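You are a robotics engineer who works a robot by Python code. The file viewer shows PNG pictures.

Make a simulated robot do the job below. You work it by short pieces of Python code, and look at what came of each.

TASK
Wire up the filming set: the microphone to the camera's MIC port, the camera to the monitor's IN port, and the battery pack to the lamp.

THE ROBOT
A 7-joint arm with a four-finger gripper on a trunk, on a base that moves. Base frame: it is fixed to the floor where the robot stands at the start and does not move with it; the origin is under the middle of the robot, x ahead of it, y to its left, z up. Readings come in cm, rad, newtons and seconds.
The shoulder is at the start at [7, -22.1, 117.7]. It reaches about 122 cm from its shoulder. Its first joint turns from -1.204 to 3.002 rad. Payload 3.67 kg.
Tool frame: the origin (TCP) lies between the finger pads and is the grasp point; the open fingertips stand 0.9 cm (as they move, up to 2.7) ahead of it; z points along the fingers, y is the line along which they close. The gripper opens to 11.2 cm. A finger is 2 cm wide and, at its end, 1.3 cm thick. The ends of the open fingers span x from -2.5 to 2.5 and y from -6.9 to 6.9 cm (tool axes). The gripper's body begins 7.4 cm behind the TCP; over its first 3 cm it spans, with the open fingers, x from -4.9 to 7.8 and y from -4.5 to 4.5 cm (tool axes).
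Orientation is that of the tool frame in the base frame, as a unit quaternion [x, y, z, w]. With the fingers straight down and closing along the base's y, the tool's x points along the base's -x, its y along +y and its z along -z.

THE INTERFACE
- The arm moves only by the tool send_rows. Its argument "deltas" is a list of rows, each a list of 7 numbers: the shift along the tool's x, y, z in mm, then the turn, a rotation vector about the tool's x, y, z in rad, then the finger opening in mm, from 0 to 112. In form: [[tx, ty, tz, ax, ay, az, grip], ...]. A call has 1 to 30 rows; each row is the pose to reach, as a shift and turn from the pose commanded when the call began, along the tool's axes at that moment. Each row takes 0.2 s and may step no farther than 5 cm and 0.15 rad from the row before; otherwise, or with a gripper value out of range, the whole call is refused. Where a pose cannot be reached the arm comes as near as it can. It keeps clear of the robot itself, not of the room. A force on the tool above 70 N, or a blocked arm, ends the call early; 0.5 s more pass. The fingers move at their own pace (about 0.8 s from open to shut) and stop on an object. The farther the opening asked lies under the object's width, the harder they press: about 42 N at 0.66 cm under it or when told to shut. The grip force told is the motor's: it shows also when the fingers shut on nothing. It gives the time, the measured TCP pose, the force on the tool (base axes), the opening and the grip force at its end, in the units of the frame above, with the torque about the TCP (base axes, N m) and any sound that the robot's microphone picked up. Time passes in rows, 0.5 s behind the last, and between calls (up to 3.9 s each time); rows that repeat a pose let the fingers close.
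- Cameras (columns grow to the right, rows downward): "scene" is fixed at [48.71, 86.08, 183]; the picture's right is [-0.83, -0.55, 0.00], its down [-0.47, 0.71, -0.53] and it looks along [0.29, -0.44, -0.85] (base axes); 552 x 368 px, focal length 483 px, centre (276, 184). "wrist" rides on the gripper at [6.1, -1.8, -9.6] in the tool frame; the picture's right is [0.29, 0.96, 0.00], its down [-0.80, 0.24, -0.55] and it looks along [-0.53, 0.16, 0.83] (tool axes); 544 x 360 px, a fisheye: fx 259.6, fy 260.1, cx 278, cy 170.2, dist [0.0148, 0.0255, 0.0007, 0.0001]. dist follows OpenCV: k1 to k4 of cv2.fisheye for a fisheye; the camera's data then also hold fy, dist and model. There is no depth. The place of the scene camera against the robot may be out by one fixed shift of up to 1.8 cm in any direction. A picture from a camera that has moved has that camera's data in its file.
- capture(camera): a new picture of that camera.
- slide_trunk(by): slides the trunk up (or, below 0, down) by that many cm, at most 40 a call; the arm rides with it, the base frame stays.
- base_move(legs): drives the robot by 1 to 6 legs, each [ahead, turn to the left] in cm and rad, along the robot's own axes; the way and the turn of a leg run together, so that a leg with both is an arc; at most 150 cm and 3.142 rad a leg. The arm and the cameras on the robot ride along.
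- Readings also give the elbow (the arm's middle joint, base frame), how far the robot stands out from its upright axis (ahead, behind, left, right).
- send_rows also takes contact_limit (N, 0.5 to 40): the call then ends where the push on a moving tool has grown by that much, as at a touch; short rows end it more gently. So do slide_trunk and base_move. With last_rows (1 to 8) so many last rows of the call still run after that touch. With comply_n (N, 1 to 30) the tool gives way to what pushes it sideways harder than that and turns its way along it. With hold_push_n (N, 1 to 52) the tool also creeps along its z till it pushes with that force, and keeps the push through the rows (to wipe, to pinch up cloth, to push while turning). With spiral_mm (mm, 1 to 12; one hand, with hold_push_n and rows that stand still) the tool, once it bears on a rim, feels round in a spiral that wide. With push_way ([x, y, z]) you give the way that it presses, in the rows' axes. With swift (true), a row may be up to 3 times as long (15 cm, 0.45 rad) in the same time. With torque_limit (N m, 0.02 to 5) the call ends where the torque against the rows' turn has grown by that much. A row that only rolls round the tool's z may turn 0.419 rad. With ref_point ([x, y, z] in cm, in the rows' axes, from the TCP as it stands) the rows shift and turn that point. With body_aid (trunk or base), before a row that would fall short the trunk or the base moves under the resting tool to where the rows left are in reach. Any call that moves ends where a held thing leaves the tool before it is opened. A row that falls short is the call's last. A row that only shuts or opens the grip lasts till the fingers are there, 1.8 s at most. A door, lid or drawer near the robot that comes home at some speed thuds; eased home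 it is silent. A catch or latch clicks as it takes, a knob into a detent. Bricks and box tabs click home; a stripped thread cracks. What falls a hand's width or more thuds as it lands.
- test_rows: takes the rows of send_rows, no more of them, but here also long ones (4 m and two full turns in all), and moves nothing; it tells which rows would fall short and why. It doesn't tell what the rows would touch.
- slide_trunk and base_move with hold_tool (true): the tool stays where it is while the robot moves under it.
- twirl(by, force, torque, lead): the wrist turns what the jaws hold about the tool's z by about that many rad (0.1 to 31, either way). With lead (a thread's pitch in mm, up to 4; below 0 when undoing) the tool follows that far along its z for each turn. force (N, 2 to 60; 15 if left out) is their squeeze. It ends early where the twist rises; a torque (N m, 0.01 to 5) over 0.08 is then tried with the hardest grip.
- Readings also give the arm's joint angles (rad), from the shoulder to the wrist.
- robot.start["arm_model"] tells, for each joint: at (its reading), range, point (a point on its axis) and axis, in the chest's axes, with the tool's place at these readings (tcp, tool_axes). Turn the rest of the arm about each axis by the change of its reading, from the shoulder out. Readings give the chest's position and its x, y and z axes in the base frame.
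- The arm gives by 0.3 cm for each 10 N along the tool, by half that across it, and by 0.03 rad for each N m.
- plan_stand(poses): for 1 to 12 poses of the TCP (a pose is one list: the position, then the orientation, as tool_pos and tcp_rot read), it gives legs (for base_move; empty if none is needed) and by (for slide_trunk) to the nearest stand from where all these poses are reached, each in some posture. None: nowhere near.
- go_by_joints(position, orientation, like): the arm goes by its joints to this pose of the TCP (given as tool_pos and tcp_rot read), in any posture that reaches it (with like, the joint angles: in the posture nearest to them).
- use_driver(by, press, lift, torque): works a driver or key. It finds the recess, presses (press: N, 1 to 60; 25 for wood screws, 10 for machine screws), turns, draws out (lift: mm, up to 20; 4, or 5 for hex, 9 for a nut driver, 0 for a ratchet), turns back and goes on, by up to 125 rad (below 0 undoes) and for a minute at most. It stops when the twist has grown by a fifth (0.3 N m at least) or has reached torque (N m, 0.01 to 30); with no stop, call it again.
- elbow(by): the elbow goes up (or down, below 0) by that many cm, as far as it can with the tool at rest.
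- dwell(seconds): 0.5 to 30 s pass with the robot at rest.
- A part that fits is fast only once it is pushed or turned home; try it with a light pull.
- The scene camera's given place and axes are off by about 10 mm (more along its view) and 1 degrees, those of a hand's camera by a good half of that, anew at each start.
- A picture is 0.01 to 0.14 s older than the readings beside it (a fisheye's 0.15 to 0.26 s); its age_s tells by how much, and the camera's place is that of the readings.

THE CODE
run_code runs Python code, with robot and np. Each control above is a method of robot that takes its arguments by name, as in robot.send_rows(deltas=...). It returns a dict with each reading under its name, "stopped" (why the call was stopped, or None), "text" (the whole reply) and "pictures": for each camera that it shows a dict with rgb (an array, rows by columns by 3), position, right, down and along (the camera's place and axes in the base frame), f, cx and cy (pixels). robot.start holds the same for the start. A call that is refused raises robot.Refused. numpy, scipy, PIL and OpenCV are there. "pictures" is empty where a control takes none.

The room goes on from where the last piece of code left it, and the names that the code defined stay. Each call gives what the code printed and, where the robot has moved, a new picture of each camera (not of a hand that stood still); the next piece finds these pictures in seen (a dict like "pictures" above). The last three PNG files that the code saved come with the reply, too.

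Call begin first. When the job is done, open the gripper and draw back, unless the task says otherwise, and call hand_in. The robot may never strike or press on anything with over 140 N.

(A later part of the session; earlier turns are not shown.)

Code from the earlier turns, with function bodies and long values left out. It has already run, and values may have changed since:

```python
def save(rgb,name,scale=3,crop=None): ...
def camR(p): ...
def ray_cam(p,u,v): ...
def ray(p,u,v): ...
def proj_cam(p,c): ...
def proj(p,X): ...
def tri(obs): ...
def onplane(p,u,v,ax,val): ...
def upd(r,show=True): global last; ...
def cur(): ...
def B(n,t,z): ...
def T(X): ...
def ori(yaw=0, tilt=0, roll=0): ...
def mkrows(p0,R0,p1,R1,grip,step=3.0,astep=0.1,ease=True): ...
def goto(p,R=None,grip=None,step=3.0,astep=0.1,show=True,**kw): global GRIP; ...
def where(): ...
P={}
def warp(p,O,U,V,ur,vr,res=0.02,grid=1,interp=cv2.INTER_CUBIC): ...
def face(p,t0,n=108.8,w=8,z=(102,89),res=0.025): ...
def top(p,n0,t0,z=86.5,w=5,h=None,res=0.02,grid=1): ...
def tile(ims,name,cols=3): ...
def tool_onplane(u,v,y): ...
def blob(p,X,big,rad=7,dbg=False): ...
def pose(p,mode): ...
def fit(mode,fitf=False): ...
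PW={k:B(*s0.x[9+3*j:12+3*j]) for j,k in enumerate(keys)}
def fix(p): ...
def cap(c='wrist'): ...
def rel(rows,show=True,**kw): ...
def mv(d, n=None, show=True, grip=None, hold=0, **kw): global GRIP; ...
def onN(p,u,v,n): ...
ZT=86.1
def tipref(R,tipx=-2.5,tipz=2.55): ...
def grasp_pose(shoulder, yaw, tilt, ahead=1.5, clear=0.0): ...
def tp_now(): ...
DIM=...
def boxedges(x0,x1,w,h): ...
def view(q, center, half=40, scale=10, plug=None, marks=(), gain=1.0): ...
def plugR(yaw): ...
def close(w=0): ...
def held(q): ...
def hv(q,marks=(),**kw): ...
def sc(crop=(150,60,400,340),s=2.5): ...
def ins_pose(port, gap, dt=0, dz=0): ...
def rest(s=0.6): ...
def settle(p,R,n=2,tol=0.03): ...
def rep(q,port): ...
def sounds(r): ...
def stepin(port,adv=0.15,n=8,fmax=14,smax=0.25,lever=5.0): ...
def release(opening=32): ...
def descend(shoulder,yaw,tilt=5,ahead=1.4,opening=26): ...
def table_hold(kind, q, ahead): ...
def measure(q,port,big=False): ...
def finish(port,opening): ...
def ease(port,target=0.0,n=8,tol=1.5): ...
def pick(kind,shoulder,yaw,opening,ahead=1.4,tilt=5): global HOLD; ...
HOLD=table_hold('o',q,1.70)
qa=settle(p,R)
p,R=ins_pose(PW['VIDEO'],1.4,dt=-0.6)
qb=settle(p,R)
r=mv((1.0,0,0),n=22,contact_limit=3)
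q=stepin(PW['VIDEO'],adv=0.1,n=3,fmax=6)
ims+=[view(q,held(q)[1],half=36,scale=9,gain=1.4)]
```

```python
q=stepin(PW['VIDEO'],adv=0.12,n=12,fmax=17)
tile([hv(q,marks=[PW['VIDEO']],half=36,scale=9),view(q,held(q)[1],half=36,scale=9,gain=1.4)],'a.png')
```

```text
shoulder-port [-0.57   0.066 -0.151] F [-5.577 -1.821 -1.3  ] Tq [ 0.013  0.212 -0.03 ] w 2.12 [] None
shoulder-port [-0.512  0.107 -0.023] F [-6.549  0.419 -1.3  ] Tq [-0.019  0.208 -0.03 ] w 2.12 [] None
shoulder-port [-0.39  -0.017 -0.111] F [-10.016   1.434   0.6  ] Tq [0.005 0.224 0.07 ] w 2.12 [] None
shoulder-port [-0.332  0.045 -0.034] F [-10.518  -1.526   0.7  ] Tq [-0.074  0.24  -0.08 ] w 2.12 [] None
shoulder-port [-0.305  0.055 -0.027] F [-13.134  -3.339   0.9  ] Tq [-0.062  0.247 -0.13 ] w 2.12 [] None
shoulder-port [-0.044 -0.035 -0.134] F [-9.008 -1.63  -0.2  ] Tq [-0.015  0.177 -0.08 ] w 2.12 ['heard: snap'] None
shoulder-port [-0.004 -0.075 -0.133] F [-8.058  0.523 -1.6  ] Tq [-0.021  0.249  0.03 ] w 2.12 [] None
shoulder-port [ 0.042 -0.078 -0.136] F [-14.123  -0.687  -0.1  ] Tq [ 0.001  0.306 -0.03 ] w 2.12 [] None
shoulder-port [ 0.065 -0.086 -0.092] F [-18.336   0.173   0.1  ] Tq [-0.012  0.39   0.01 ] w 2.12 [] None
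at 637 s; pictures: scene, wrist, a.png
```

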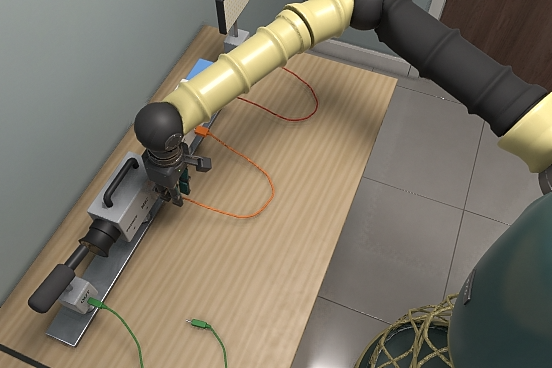

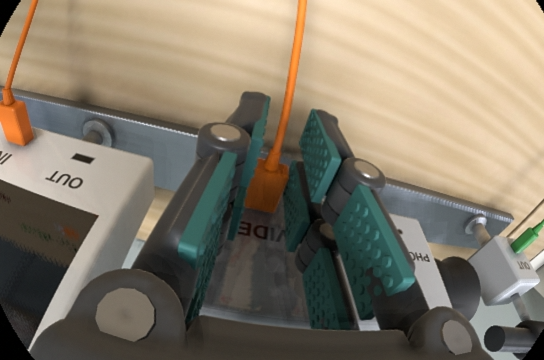

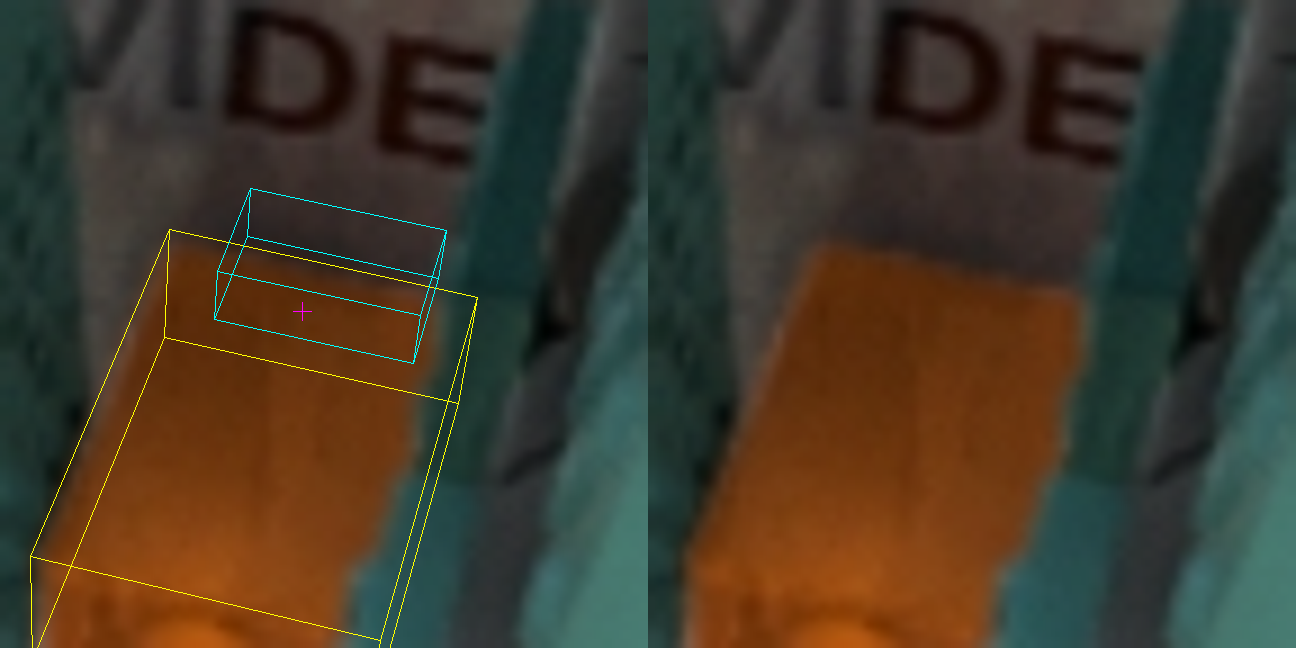

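```python
finish(PW['VIDEO'],38)
goto(B(92,50,103),ori(0,5),grip=45,show=False)
p,R=grasp_pose((90.3,56.2),8,5,1.4,clear=5)
goto(p,R,show=False);rest();q=cap();where();P['g3']=q
top(q,88,56.5,z=ZT+1.2,w=4,h=5,res=0.01,grid=0.5).save('b.png')
```

```text
ease 3 [ 0.131 -0.053 -0.102] F [3.028 1.831 0.4  ]
ease -9 [ 0.119 -0.008 -0.133] F [-8.332  0.681  0.3  ]
ease 0 [ 0.009 -0.032 -0.071] F [0.004 1.02  0.7  ]
t 660.3 pos [95.48, 54.47, 95.82] rot [-0.098, 0.994, 0.002, 0.045] F [-0.5, 0.2, 0.2] T [0.03, 0.01, 0.01] w 3.79 gf 0.1 stopped None
[]
t 662.7 pos [92.57, 53.88, 102.28] rot [-0.098, 0.994, 0.002, 0.046] F [0.3, 0.3, 0.2] T [0.02, 0.0, 0.01] w 3.79 gf 0.0 stopped None
[]
table pos [86.127 55.832 93.64 ] x [-0.987 -0.137 -0.081] z [ 0.08   0.011 -0.997] joints [1.733, 0.19, 1.417, 1.813, 1.616, 1.407, -1.663] elbow [ 82.609   7.733 122.63 ]
at 667 s; pictures: scene, wrist, b.png
```

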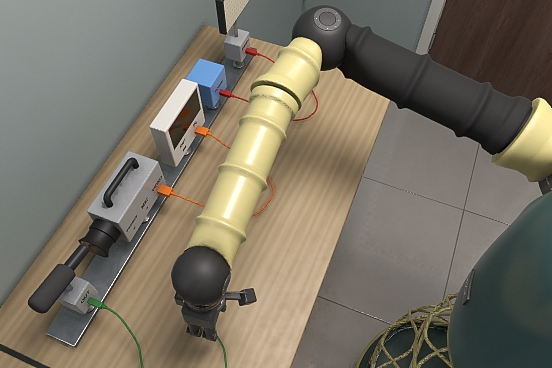

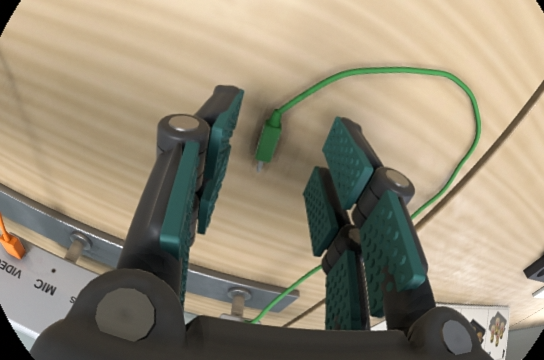

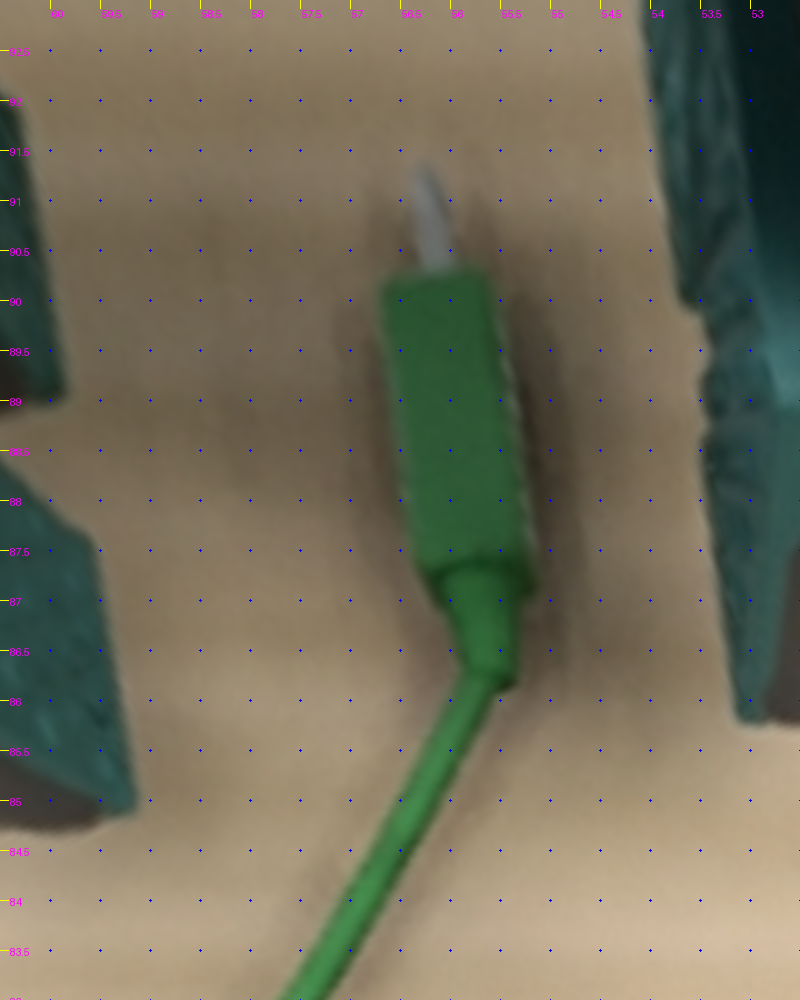

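```python
q=descend((90.34,56.0),3,5,1.35,48)
save(q['rgb'],'b.png',5,(180,40,400,260))
```

```text
hover err [-0.083 -0.096  0.08 ]
stopped in row 10: the force on the tool changed by as much as was asked; the commanded pose now lies on the row's line, as far along as the tool got lowest tip z 86.13484684702813 err [-0.049  0.047 -1.558] F [-0.1, -0.2, 0.9]
at 675 s; pictures: scene, wrist, b.png
```

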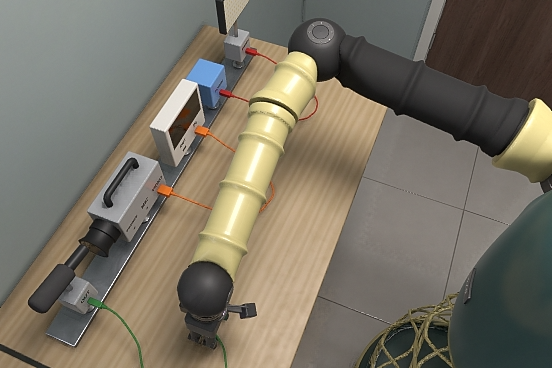

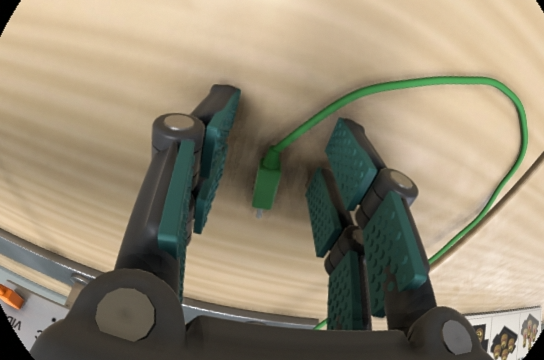

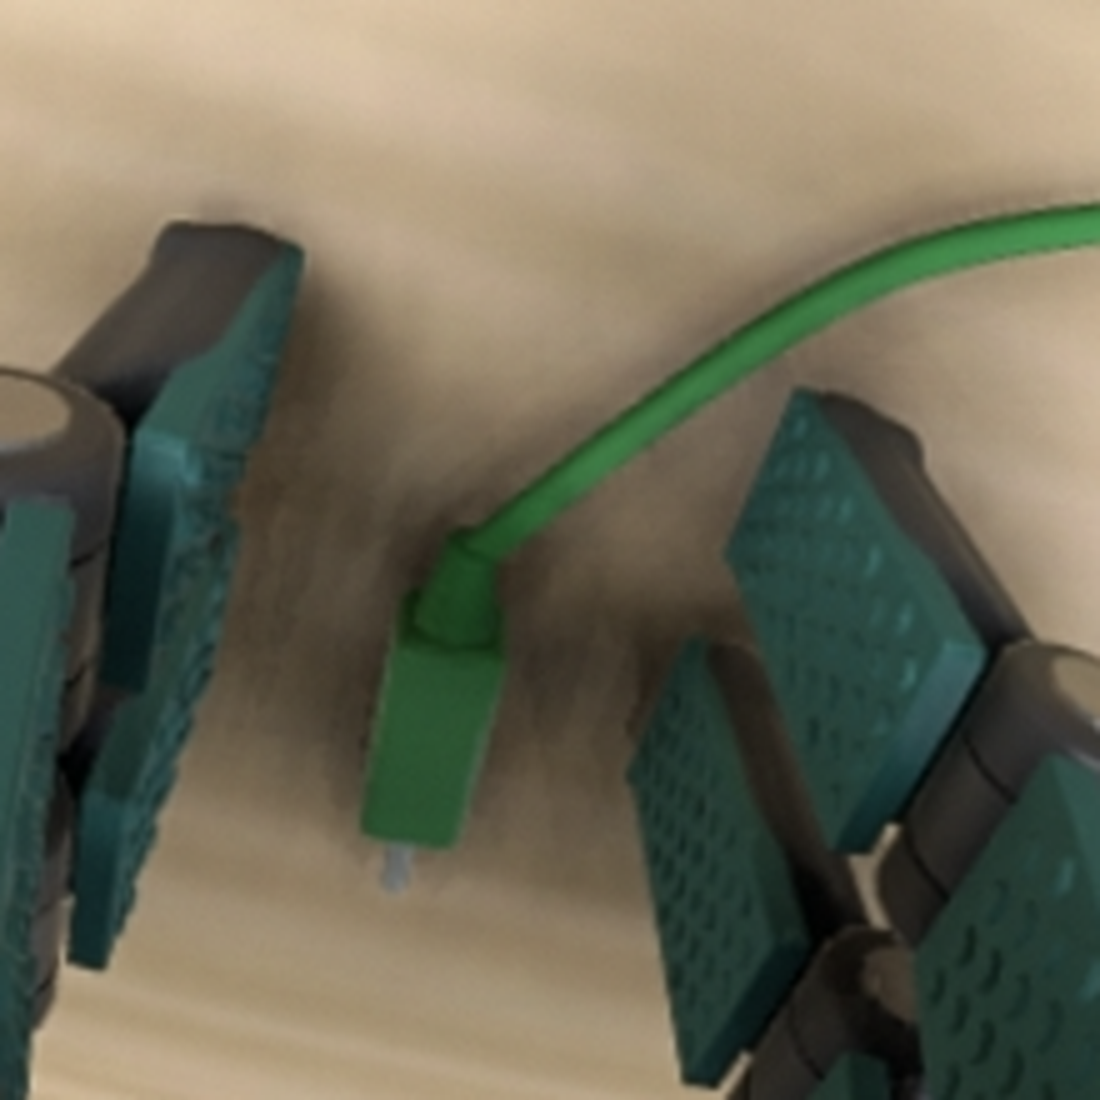

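```python
mv((0,0,0.1),hold=1,show=False)
close(34);close(25);close(17)
r=mv((0,0,-0.4),n=8,contact_limit=2.0,show=False); print(r['stopped'])
mv((0,0,0.02),hold=1,show=False)
close(0)
q=cap();HOLD=table_hold('g',q,1.35);HOLD[1][1]=-0.05;print(HOLD)
tile([hv(q,half=36,scale=9),view(q,held(q)[1],half=36,scale=9,gain=1.4)],'a.png')
```

```text
t 676.3 pos [73.52, 71.95, 88.96] rot [-0.124, 0.991, 0.004, 0.047] F [0.0, 0.2, 0.6] T [-0.02, 0.0, 0.01] w 3.4 gf 0.2 stopped None
t 677.5 pos [73.54, 71.94, 88.95] rot [-0.124, 0.991, 0.004, 0.047] F [0.2, 0.3, 0.9] T [0.02, -0.07, 0.01] w 2.52 gf 0.0 stopped None
t 678.9 pos [73.5, 72.01, 88.93] rot [-0.124, 0.991, 0.004, 0.047] F [-1.1, 0.8, 0.9] T [0.03, 0.0, 0.02] w 1.68 gf 0.6 stopped None
stopped in row 3: the force on the tool changed by as much as was asked; the commanded pose now lies on the row's line, as far along as the tool got
t 682.1 pos [73.31, 71.98, 88.94] rot [-0.124, 0.991, 0.005, 0.047] F [0.3, 0.1, -0.2] T [0.03, -0.06, 0.0] w 1.25 gf 42.2 stopped None
('g', array([-3.851, -0.05 ,  2.601]), array([[-0.996,  0.   , -0.095],
       [ 0.   ,  1.   ,  0.   ],
       [ 0.095,  0.   , -0.996]]))
at 682 s; pictures: scene, wrist, a.png
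```

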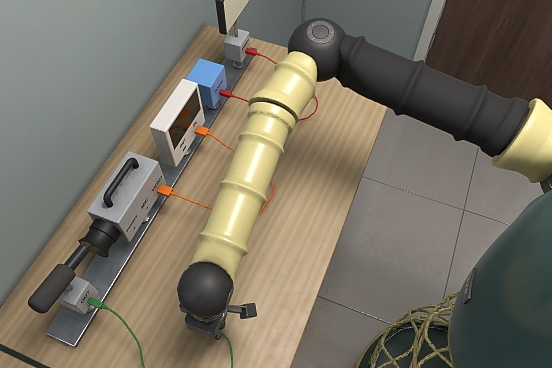

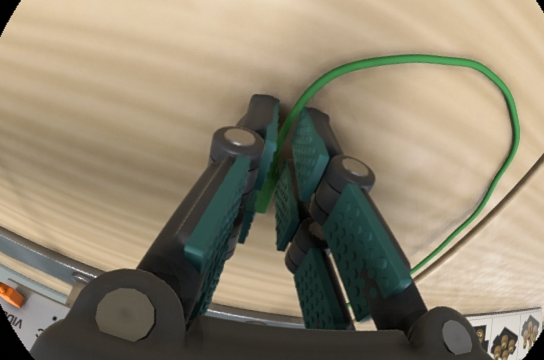

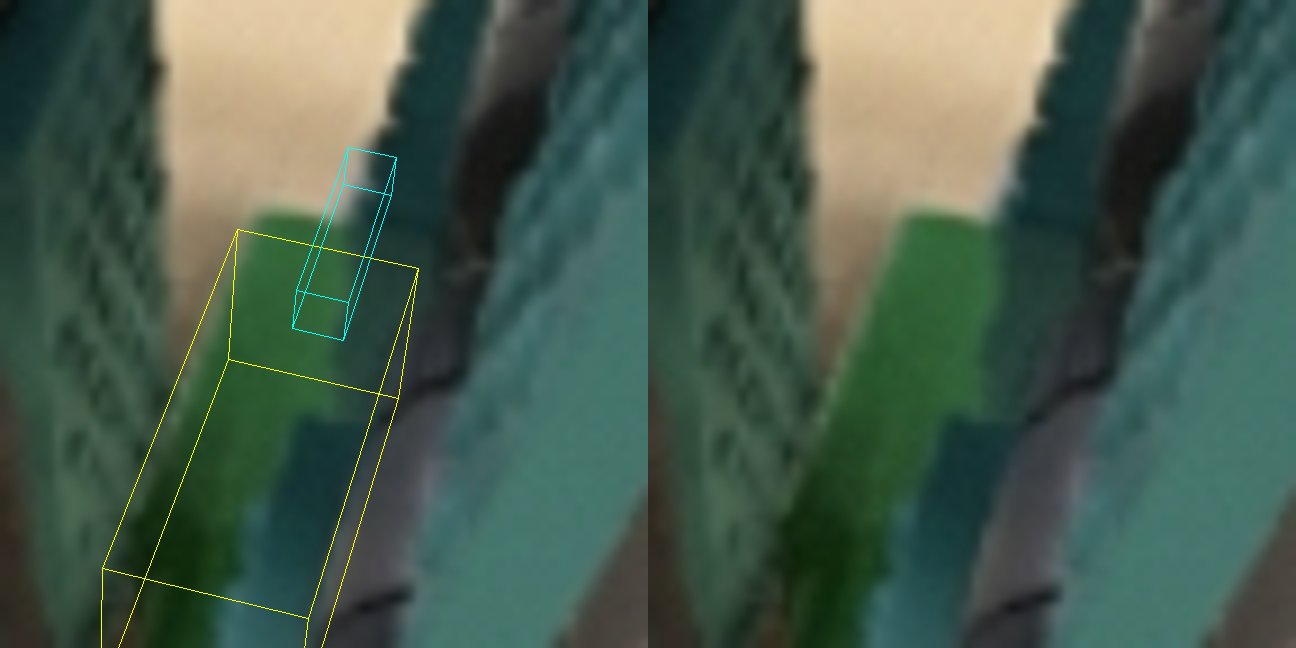

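```python
HOLD=table_hold('g',q,1.6); HOLD[1][1]=-0.07
mv((1,0,7),n=7,show=False)
PW['MIC']=B(108.87,39.45,93.55)
p,R=ins_pose(PW['MIC'],4.5,dt=-0.4); goto(p,R,step=1.0,astep=0.07,show=False)
qa=settle(p,R);rep(qa,PW['MIC']);measure(qa,PW['MIC'])
p,R=ins_pose(PW['MIC'],1.2,dt=-0.7); goto(p,R,step=1,show=False)
qb=settle(p,R);rep(qb,PW['MIC']);e=measure(qb,PW['MIC']);where()
tile([hv(qa,marks=[PW['MIC']],half=60,scale=7),hv(qb,marks=[PW['MIC']],half=60,scale=7)],'a.png')
```

```text
tip-port [-4.503 -0.419 -0.199] axis [ 1.    -0.003 -0.001] F [-0.824 -0.036 -0.8  ]
hole [108.87   39.423  93.509] tip-hole [-4.503 -0.392 -0.158] area 26.4
tip-port [-1.072 -0.638  0.109] axis [1.    0.003 0.001] F [-0.47   0.198  0.2  ]
no blob
table pos [101.784  38.896  95.8  ] x [-0.995 -0.005 -0.096] z [ 0.096  0.001 -0.995] joints [1.738, 0.436, 1.395, 1.662, 1.623, 1.421, -1.923] elbow [ 79.628  -4.763 122.65 ]
at 695 s; pictures: scene, wrist, a.png
```

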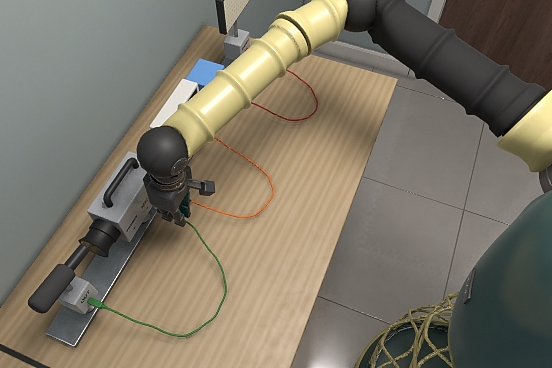

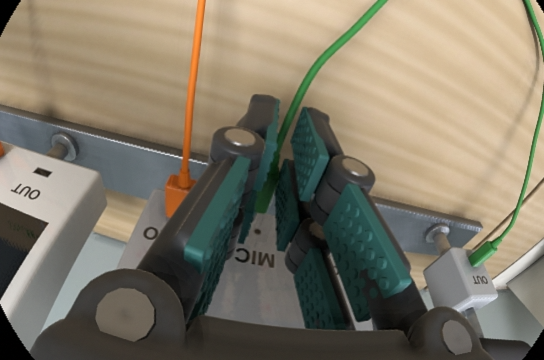

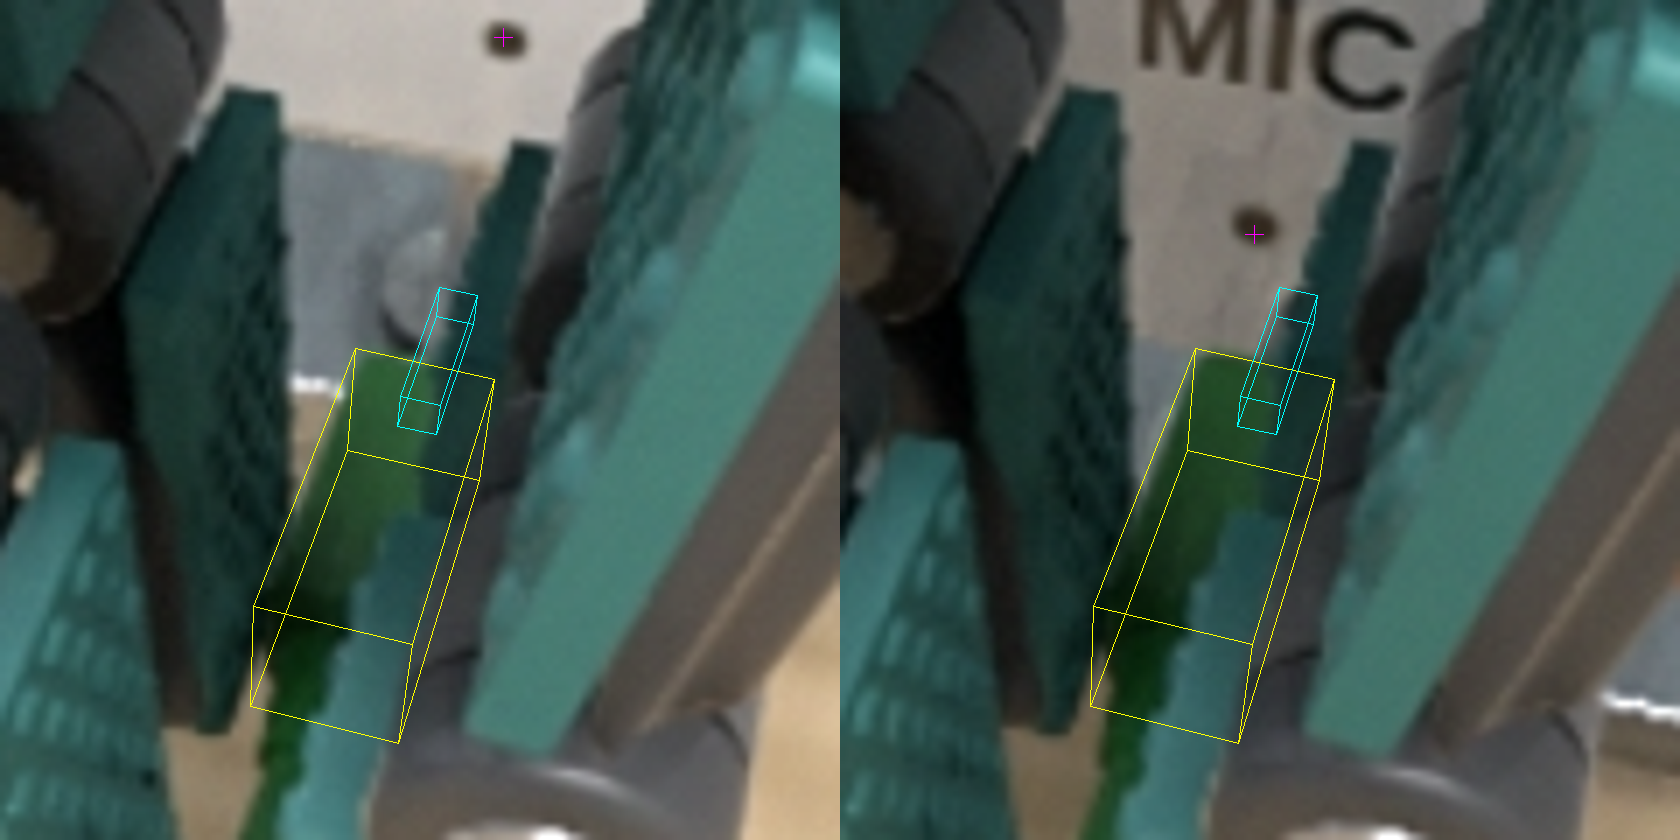

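```python
mv((0.65,0.65,-0.01),n=4,show=False);rest();q=cap();rep(q,PW['MIC'])
ims=[hv(q,marks=[PW['MIC']],half=36,scale=9)]
r=mv((1.0,0,0),n=22,contact_limit=3); rest(); q=cap(); rep(q,PW['MIC']);print(sounds(r))
ims+=[view(q,held(q)[1],half=36,scale=9,gain=1.4)]
q=stepin(PW['MIC'],adv=0.1,n=3,fmax=6)
ims+=[view(q,held(q)[1],half=36,scale=9,gain=1.4)]
tile(ims,'a.png')
```

```text
tip-port [-0.633  0.032  0.044] axis [1.    0.006 0.001] F [0.452 0.214 0.6  ]
t 700.9 pos [93.04, 59.31, 95.81] rot [-0.102, 0.994, 0.004, 0.047] F [-0.8, -0.1, -0.8] T [-0.01, 0.09, -0.01] w 1.22 gf 41.4 stopped stopped in row 18: the force on the tool changed by as much as was asked; the commanded pose now lies on the row's line, as far along as the tool got
tip-port [ 0.053 -0.135  0.025] axis [ 1.     0.004 -0.   ] F [-0.648 -0.174 -1.7  ]
[]
shoulder-port [-1.394  0.134 -0.059] F [-0.12  -0.588 -1.3  ] Tq [-0.002  0.041 -0.01 ] w 1.22 [] None
shoulder-port [-1.308  0.039 -0.058] F [-1.336 -0.544 -2.   ] Tq [-0.029  0.108  0.   ] w 1.22 [] None
shoulder-port [-1.198 -0.05  -0.053] F [-2.532 -0.401 -1.2  ] Tq [ 0.026  0.076 -0.03 ] w 1.22 [] None
at 705 s; pictures: scene, wrist, a.png
```

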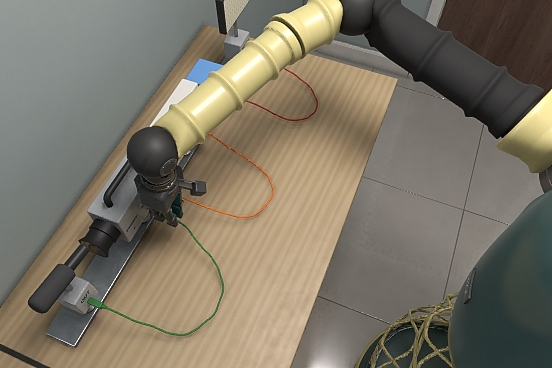

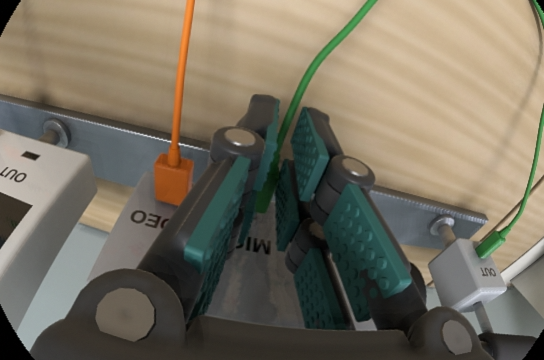

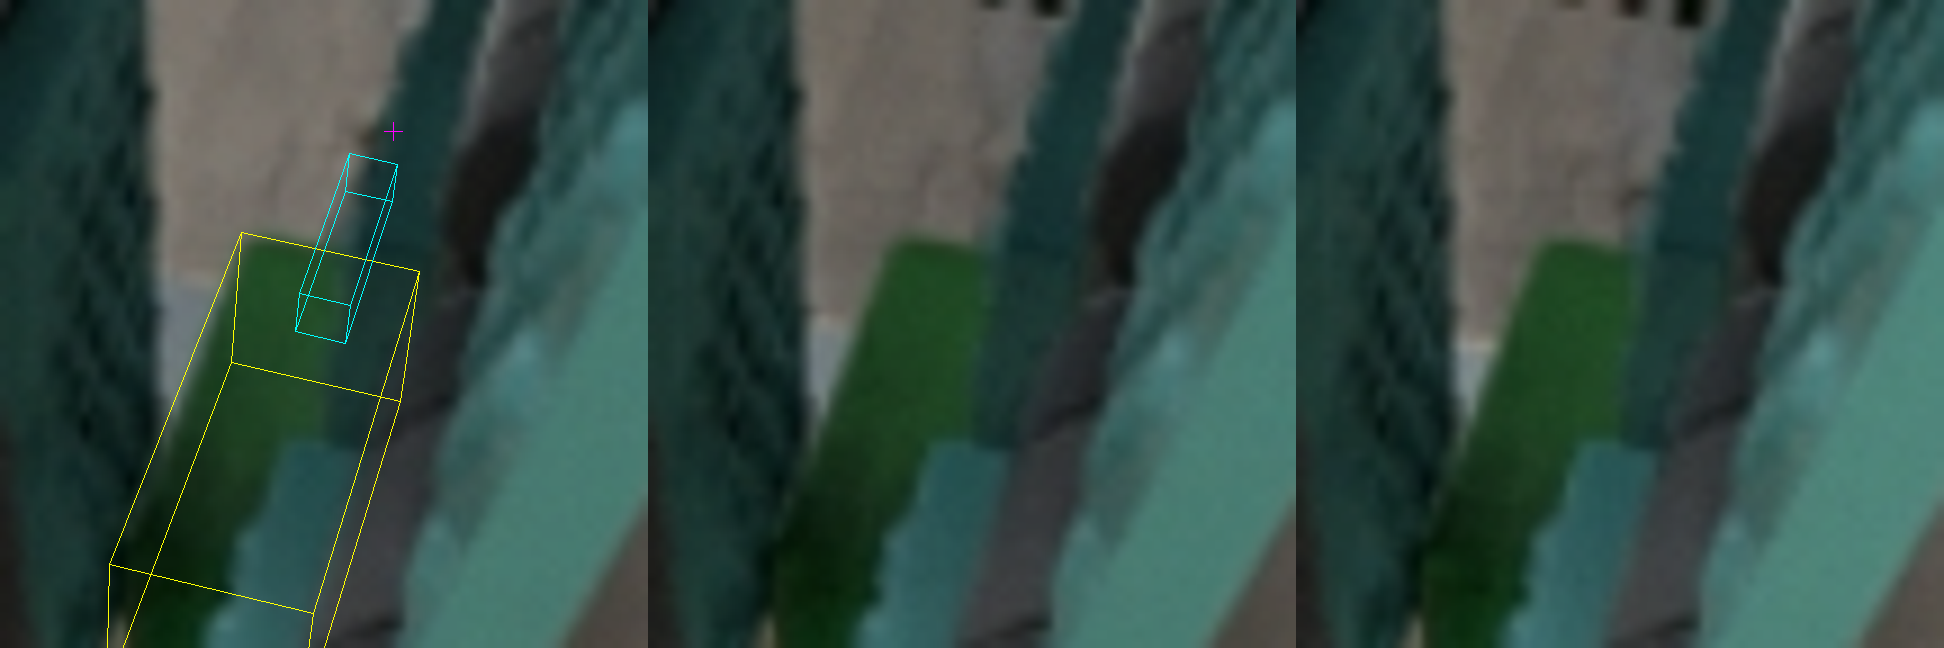

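```python
q=stepin(PW['MIC'],adv=0.13,n=16,fmax=18)
tile([hv(q,marks=[PW['MIC']],half=36,scale=9),view(q,held(q)[1],half=36,scale=9,gain=1.4)],'a.png')
```

```text
shoulder-port [-1.17  -0.028 -0.126] F [-2.81  -1.263 -0.2  ] Tq [-0.008  0.063 -0.08 ] w 1.22 [] None
shoulder-port [-0.858 -0.027  0.021] F [-2.436 -0.931 -0.2  ] Tq [-0.004  0.031 -0.03 ] w 1.22 [] None
shoulder-port [-0.872 -0.129 -0.01 ] F [-2.57  -0.088 -0.1  ] Tq [ 0.014  0.069 -0.01 ] w 1.22 [] None
shoulder-port [-0.827 -0.065 -0.028] F [-5.359 -1.253 -0.5  ] Tq [-0.023  0.086 -0.1  ] w 1.22 [] None
shoulder-port [-0.781 -0.043 -0.039] F [-6.787 -0.247 -0.4  ] Tq [ 0.014  0.171 -0.01 ] w 1.22 [] None
shoulder-port [-0.672 -0.019  0.014] F [-9.494 -0.51  -0.6  ] Tq [-0.019  0.208 -0.04 ] w 1.22 [] None
shoulder-port [-0.599 -0.095 -0.086] F [-11.596  -1.306   0.1  ] Tq [-0.066  0.279 -0.13 ] w 1.22 [] None
shoulder-port [-0.476 -0.023  0.07 ] F [-9.02   0.312  0.2  ] Tq [-0.028  0.261 -0.01 ] w 1.22 [] None
shoulder-port [-0.246  0.019  0.035] F [-8.214  0.759  0.6  ] Tq [-0.001  0.245  0.06 ] w 1.22 ['heard: snap'] None
shoulder-port [-0.21  -0.004  0.002] F [-8.724  0.761 -1.1  ] Tq [0.052 0.255 0.03 ] w 1.22 [] None
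shoulder-port [-0.115  0.035  0.014] F [-14.457  -0.823  -0.8  ] Tq [-0.001  0.347 -0.04 ] w 1.22 [] None
shoulder-port [-0.198 -0.031  0.059] F [-20.46  -1.23   0.  ] Tq [-0.032  0.445 -0.08 ] w 1.22 [] None
at 718 s; pictures: scene, wrist, a.png
```

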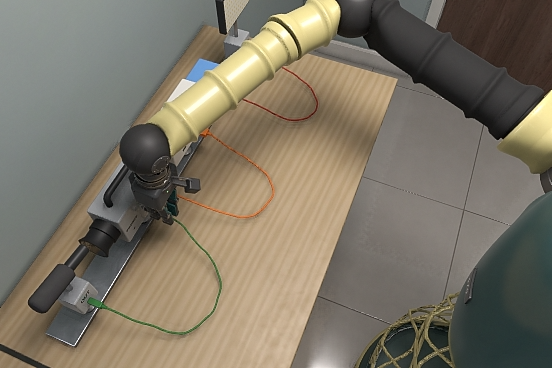

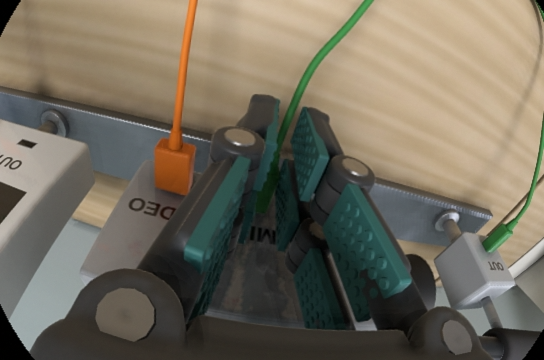

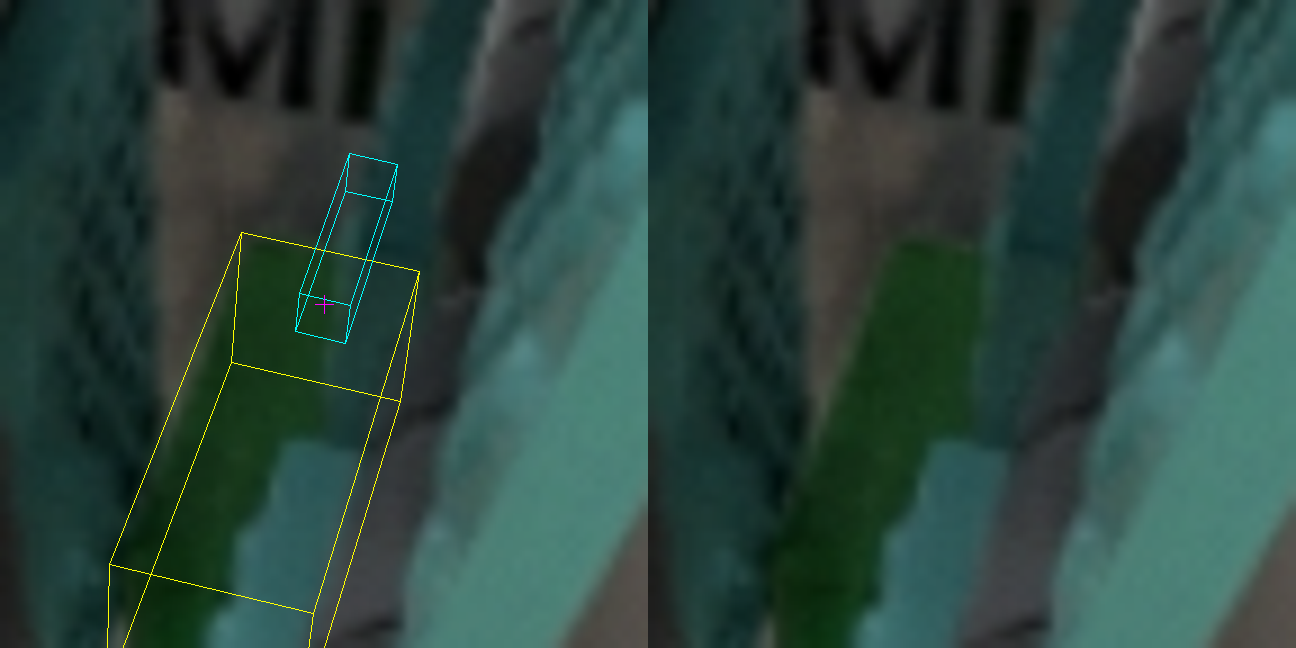

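```python
finish(PW['MIC'],27)
goto(B(94,40,106),ori(0,5),grip=112,show=False)
goto(B(92,45,106),ori(-90,0),astep=0.14,show=False)
goto(B(92,55,106),ori(-180,0),astep=0.14,show=False);where()
ims=[]
for name,t in [('mic',60),('MIC',37.5),('VIDEO',33),('IN',15),('bat',2),('lamp',-13)]:
    r=goto(B(100,t,104),ori(-180,-8),show=False,step=2.5)
    if r['stopped']: break
    rest();q=cap();P['end'+name]=q
    tp=T(PW[name]);ims.append(top(q,107,tp[1],z=94.15,w=4,h=3.5,res=0.014,grid=1))
where();tile(ims,'a.png',3)
```

```text
ease 3 [-0.256 -0.009  0.092] F [-1.192  1.162  1.2  ]
ease -9 [-0.201 -0.083 -0.011] F [-6.537 -1.522  0.5  ]
ease 0 [-0.223 -0.076  0.081] F [-0.31   0.982  0.8  ]
t 741.0 pos [94.33, 59.56, 95.82] rot [-0.101, 0.994, 0.005, 0.047] F [0.3, 0.1, -0.5] T [0.03, -0.03, -0.04] w 2.69 gf 0.1 stopped None
[]
t 743.5 pos [91.4, 58.85, 102.14] rot [-0.101, 0.994, 0.005, 0.047] F [-0.3, 0.0, 0.3] T [-0.04, 0.0, -0.03] w 2.69 gf 0.0 stopped None
[]
table pos [ 91.917  55.099 105.94 ] x [1.    0.005 0.003] z [ 0.003  0.006 -1.   ] joints [2.058, 0.143, 1.229, 1.623, 2.054, 1.304, 1.333] elbow [ 77.944  10.176 138.85 ]
table pos [100.007 -13.223 104.02 ] x [0.991 0.005 0.134] z [ 0.134 -0.001 -0.991] joints [2.217, 1.127, 0.923, 1.691, 1.761, 1.374, 0.473] elbow [ 52.656 -31.822 128.79 ]
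at 764 s; pictures: scene, wrist, a.png
```

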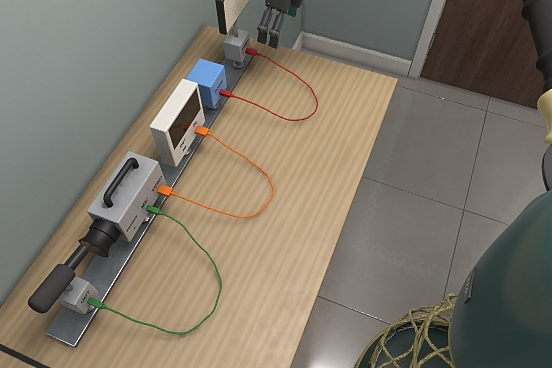

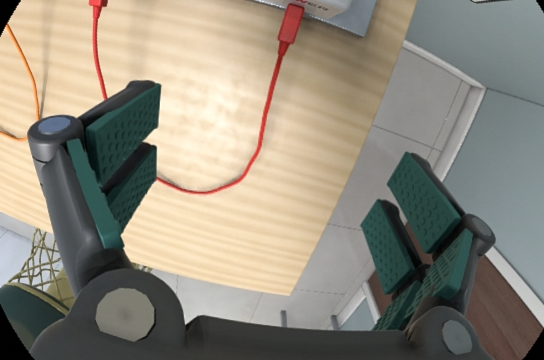

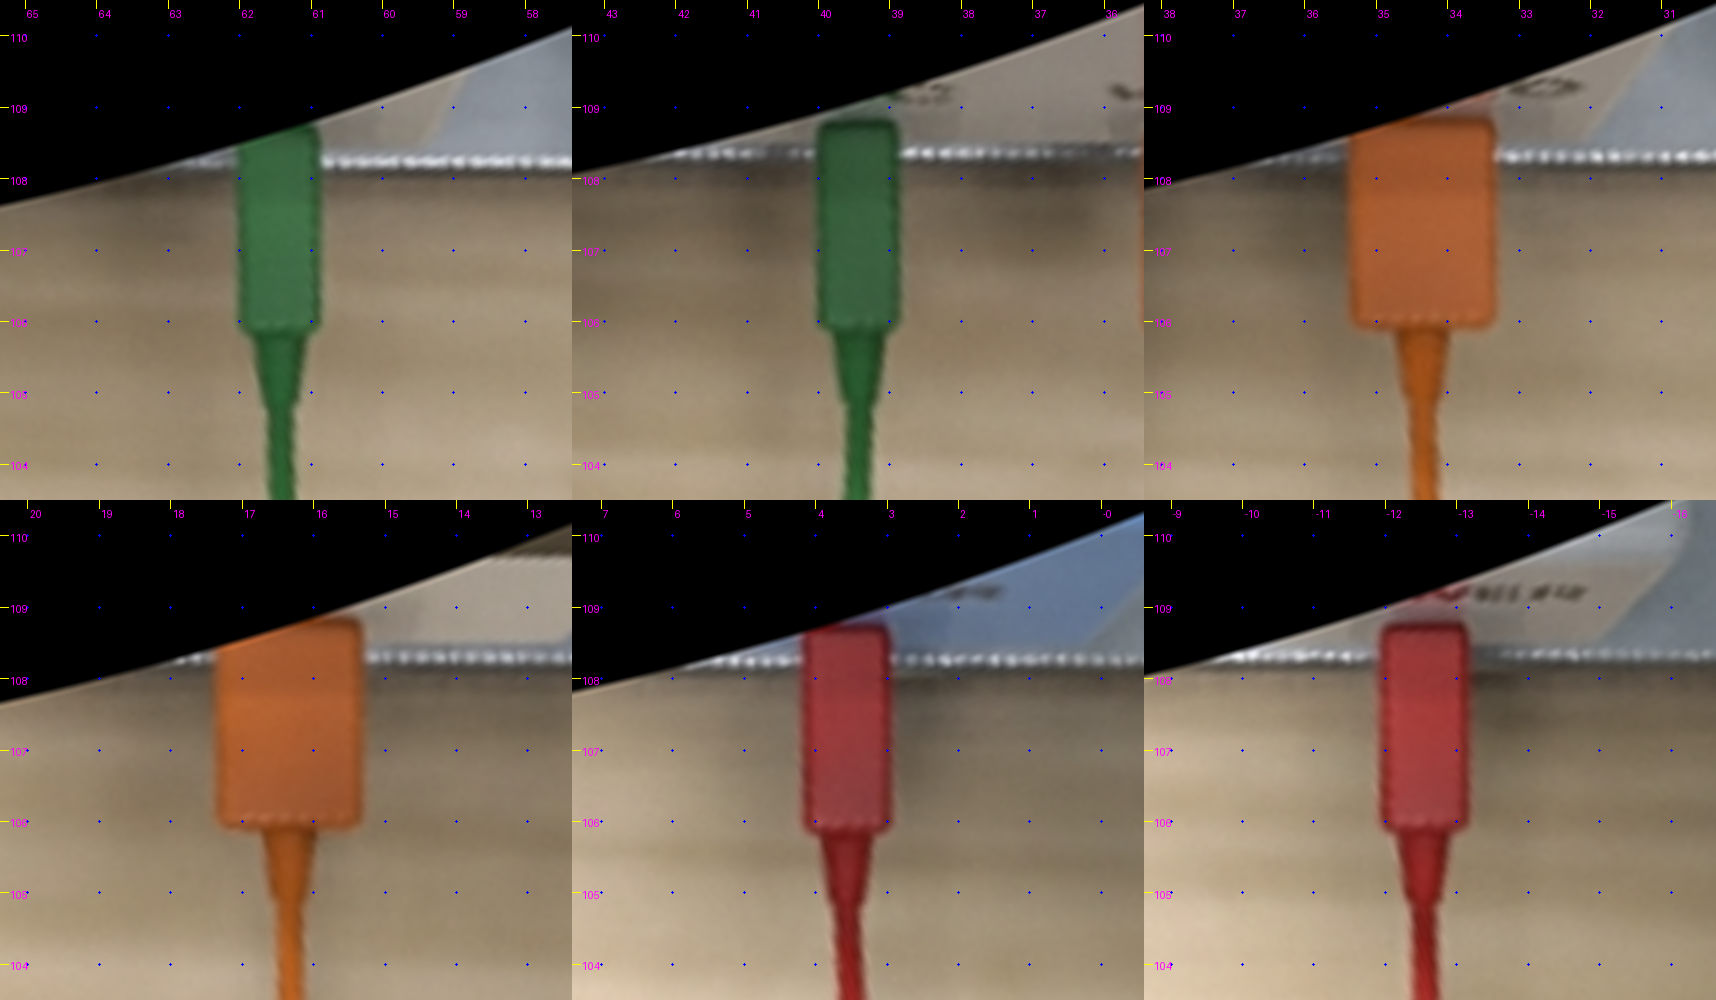

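```python
goto(B(88,0,115),ori(-150,0),show=False)
goto(B(80,18,118),ori(-60,0),astep=0.14,show=False)
goto(B(76,25,116),ori(0,10),astep=0.14,show=False);rest();q=cap()
face(q,24.5,108.85,w=44,z=(112,86),res=0.048).save('a.png')
goto(B(68,5,122),ori(0,0),show=False)
r=upd(robot.dwell(seconds=4));print(sounds(r));where()
s1=cap('scene');save(s1['rgb'],'b.png')
```

```text
t 777.4 pos [65.44, 18.56, 122.05] rot [-0.1, 0.995, 0.001, 0.002] F [-0.3, -0.9, 0.1] T [0.01, -0.02, 0.0] w 11.16 gf 0.1 stopped None
[]
table pos [ 67.831   5.087 122.05 ] x [-1.     0.001 -0.004] z [ 0.004  0.002 -1.   ] joints [2.33, 1.267, 1.464, 2.309, 2.169, 1.862, -2.016] elbow [ 45.484 -34.705 128.42 ]
at 777 s; pictures: scene, wrist, a.png, b.png
```

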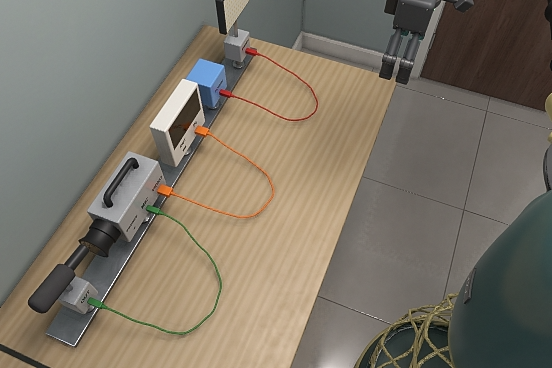

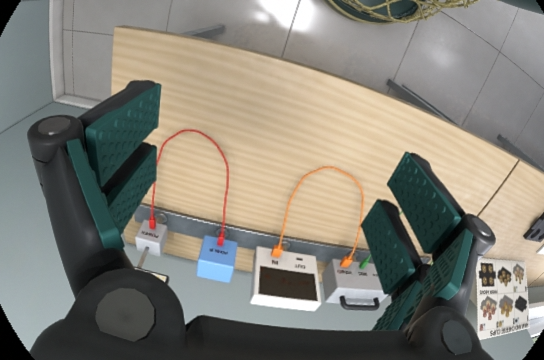

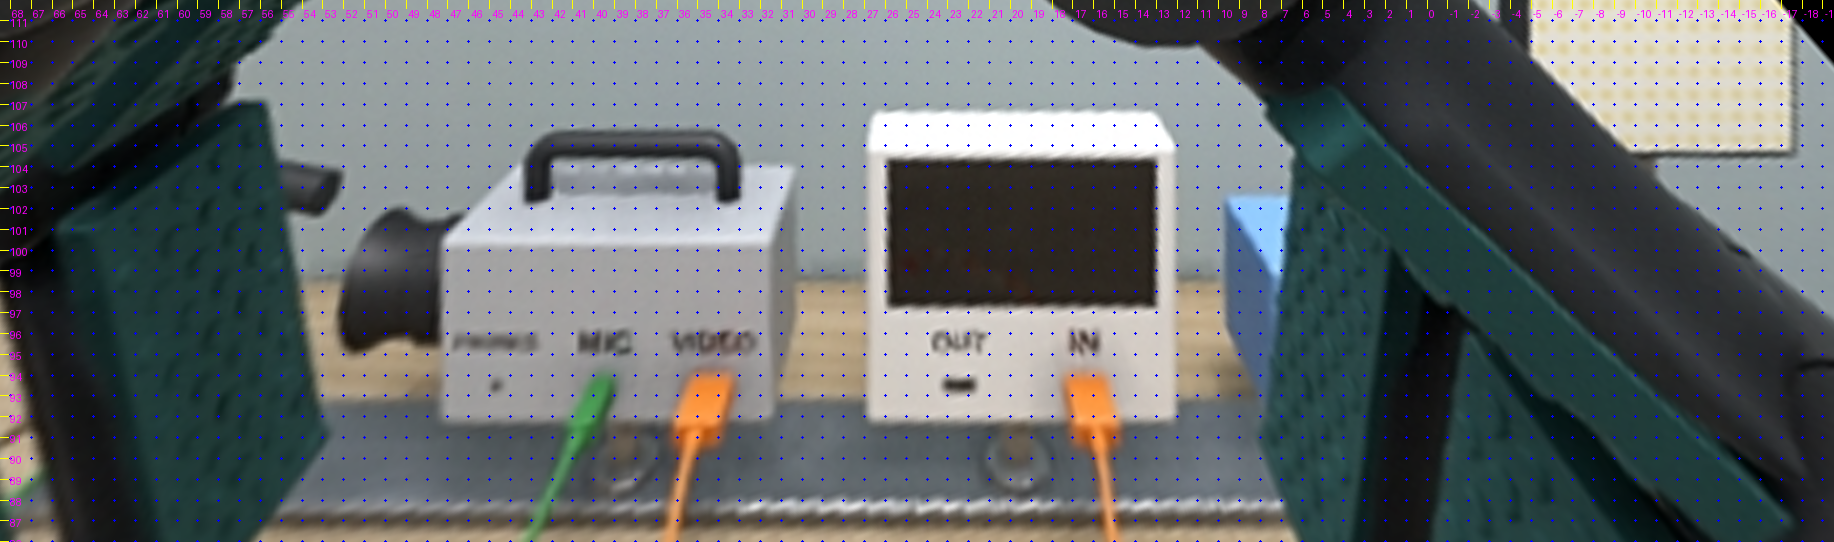

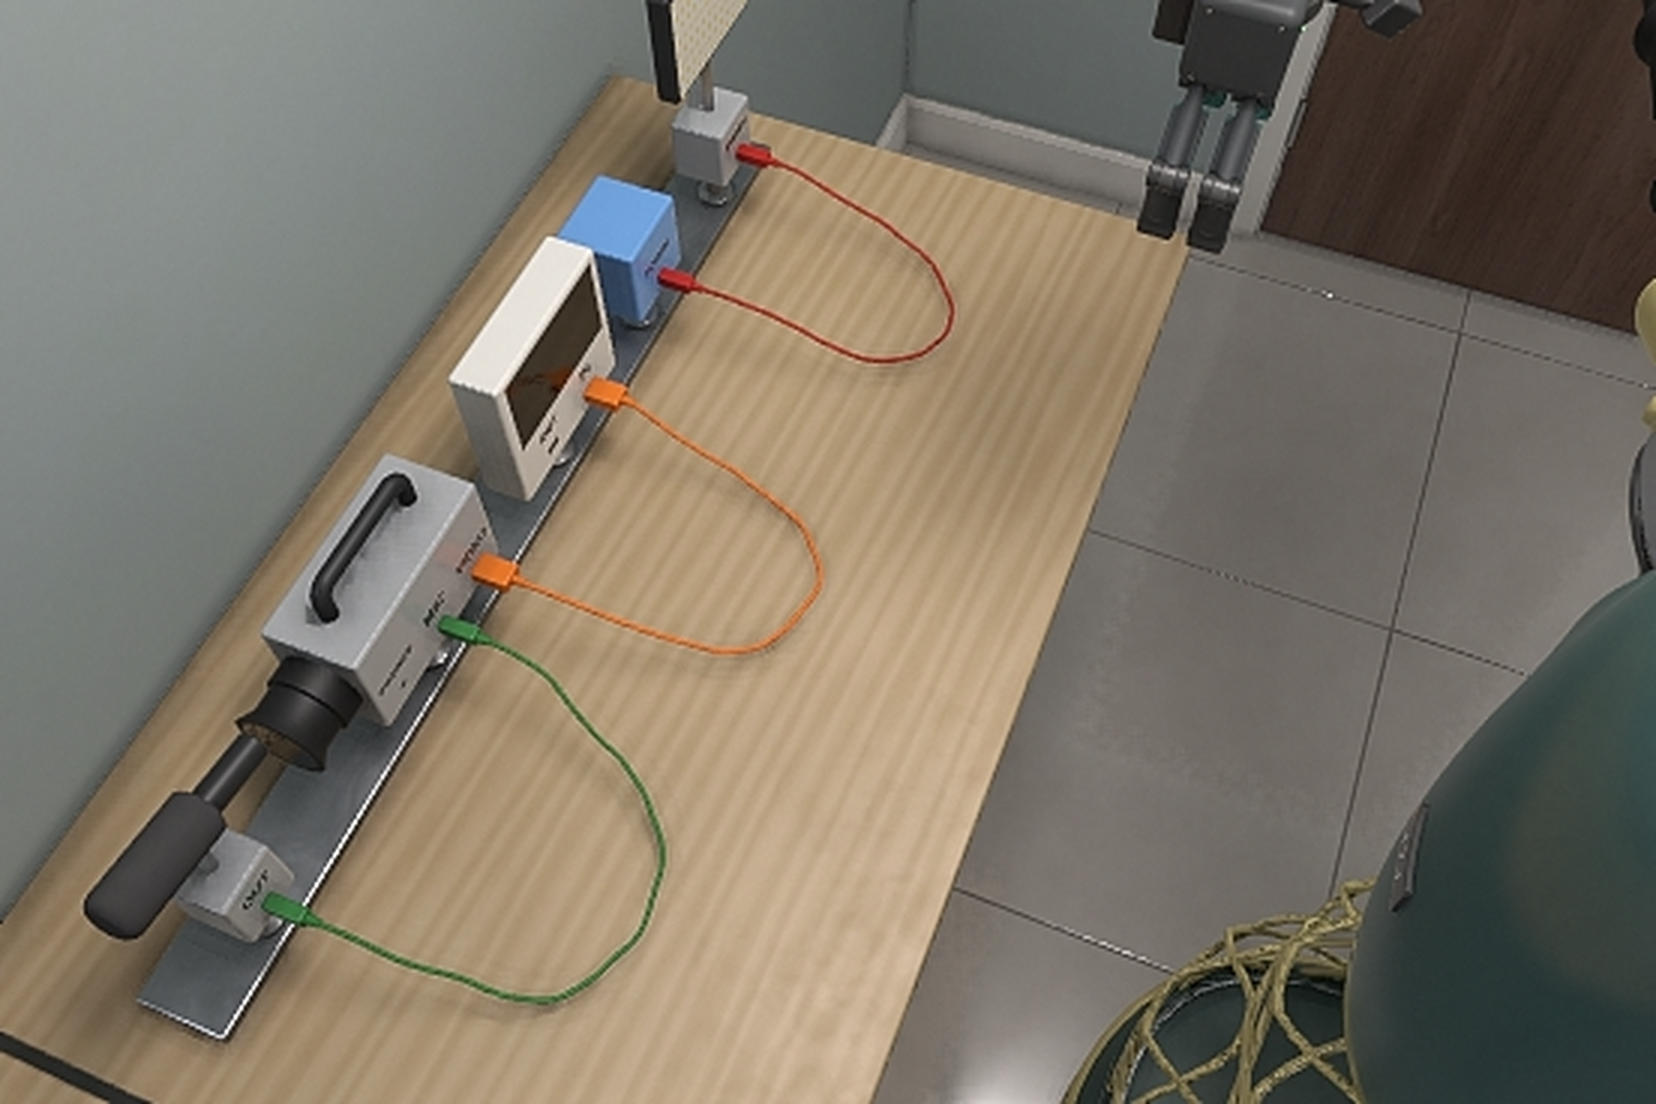

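```python
def regrip(kind,port,opening):
    global HOLD
    R=ori(0,5); HOLD=table_hold(kind,{'tR':R},1.45); HOLD[1][2]-=0.3
    p,R=ins_pose(port,-DIM[kind]['pin'])
    goto(p+B(-6,0,12),R,grip=opening,show=False)
    goto(p+B(-0.5,0,3),R,step=1.5,show=False)
    settle(p+B(-0.3,0,2.2),R)
    r=mv((0.3,0,-2.2),n=12,contact_limit=3); rest(); q=cap(); rep(q,port)
    tile([hv(q,half=50,scale=8),view(q,held(q)[1],half=50,scale=8,gain=1.4)],'a.png')
    return q
PW['VIDEO']=B(108.87,34.27,93.55)
q=regrip('o',PW['VIDEO'],33)
```

```text
t 788.4 pos [95.78, 54.48, 95.27] rot [-0.101, 0.994, 0.003, 0.042] F [0.3, 0.2, -0.1] T [0.02, 0.0, -0.01] w 3.33 gf 0.1 stopped None
tip-port [ 0.917 -0.019 -0.231] axis [1.    0.005 0.001] F [ 0.254 -0.256 -0.4  ]
at 789 s; pictures: scene, wrist, a.png
```

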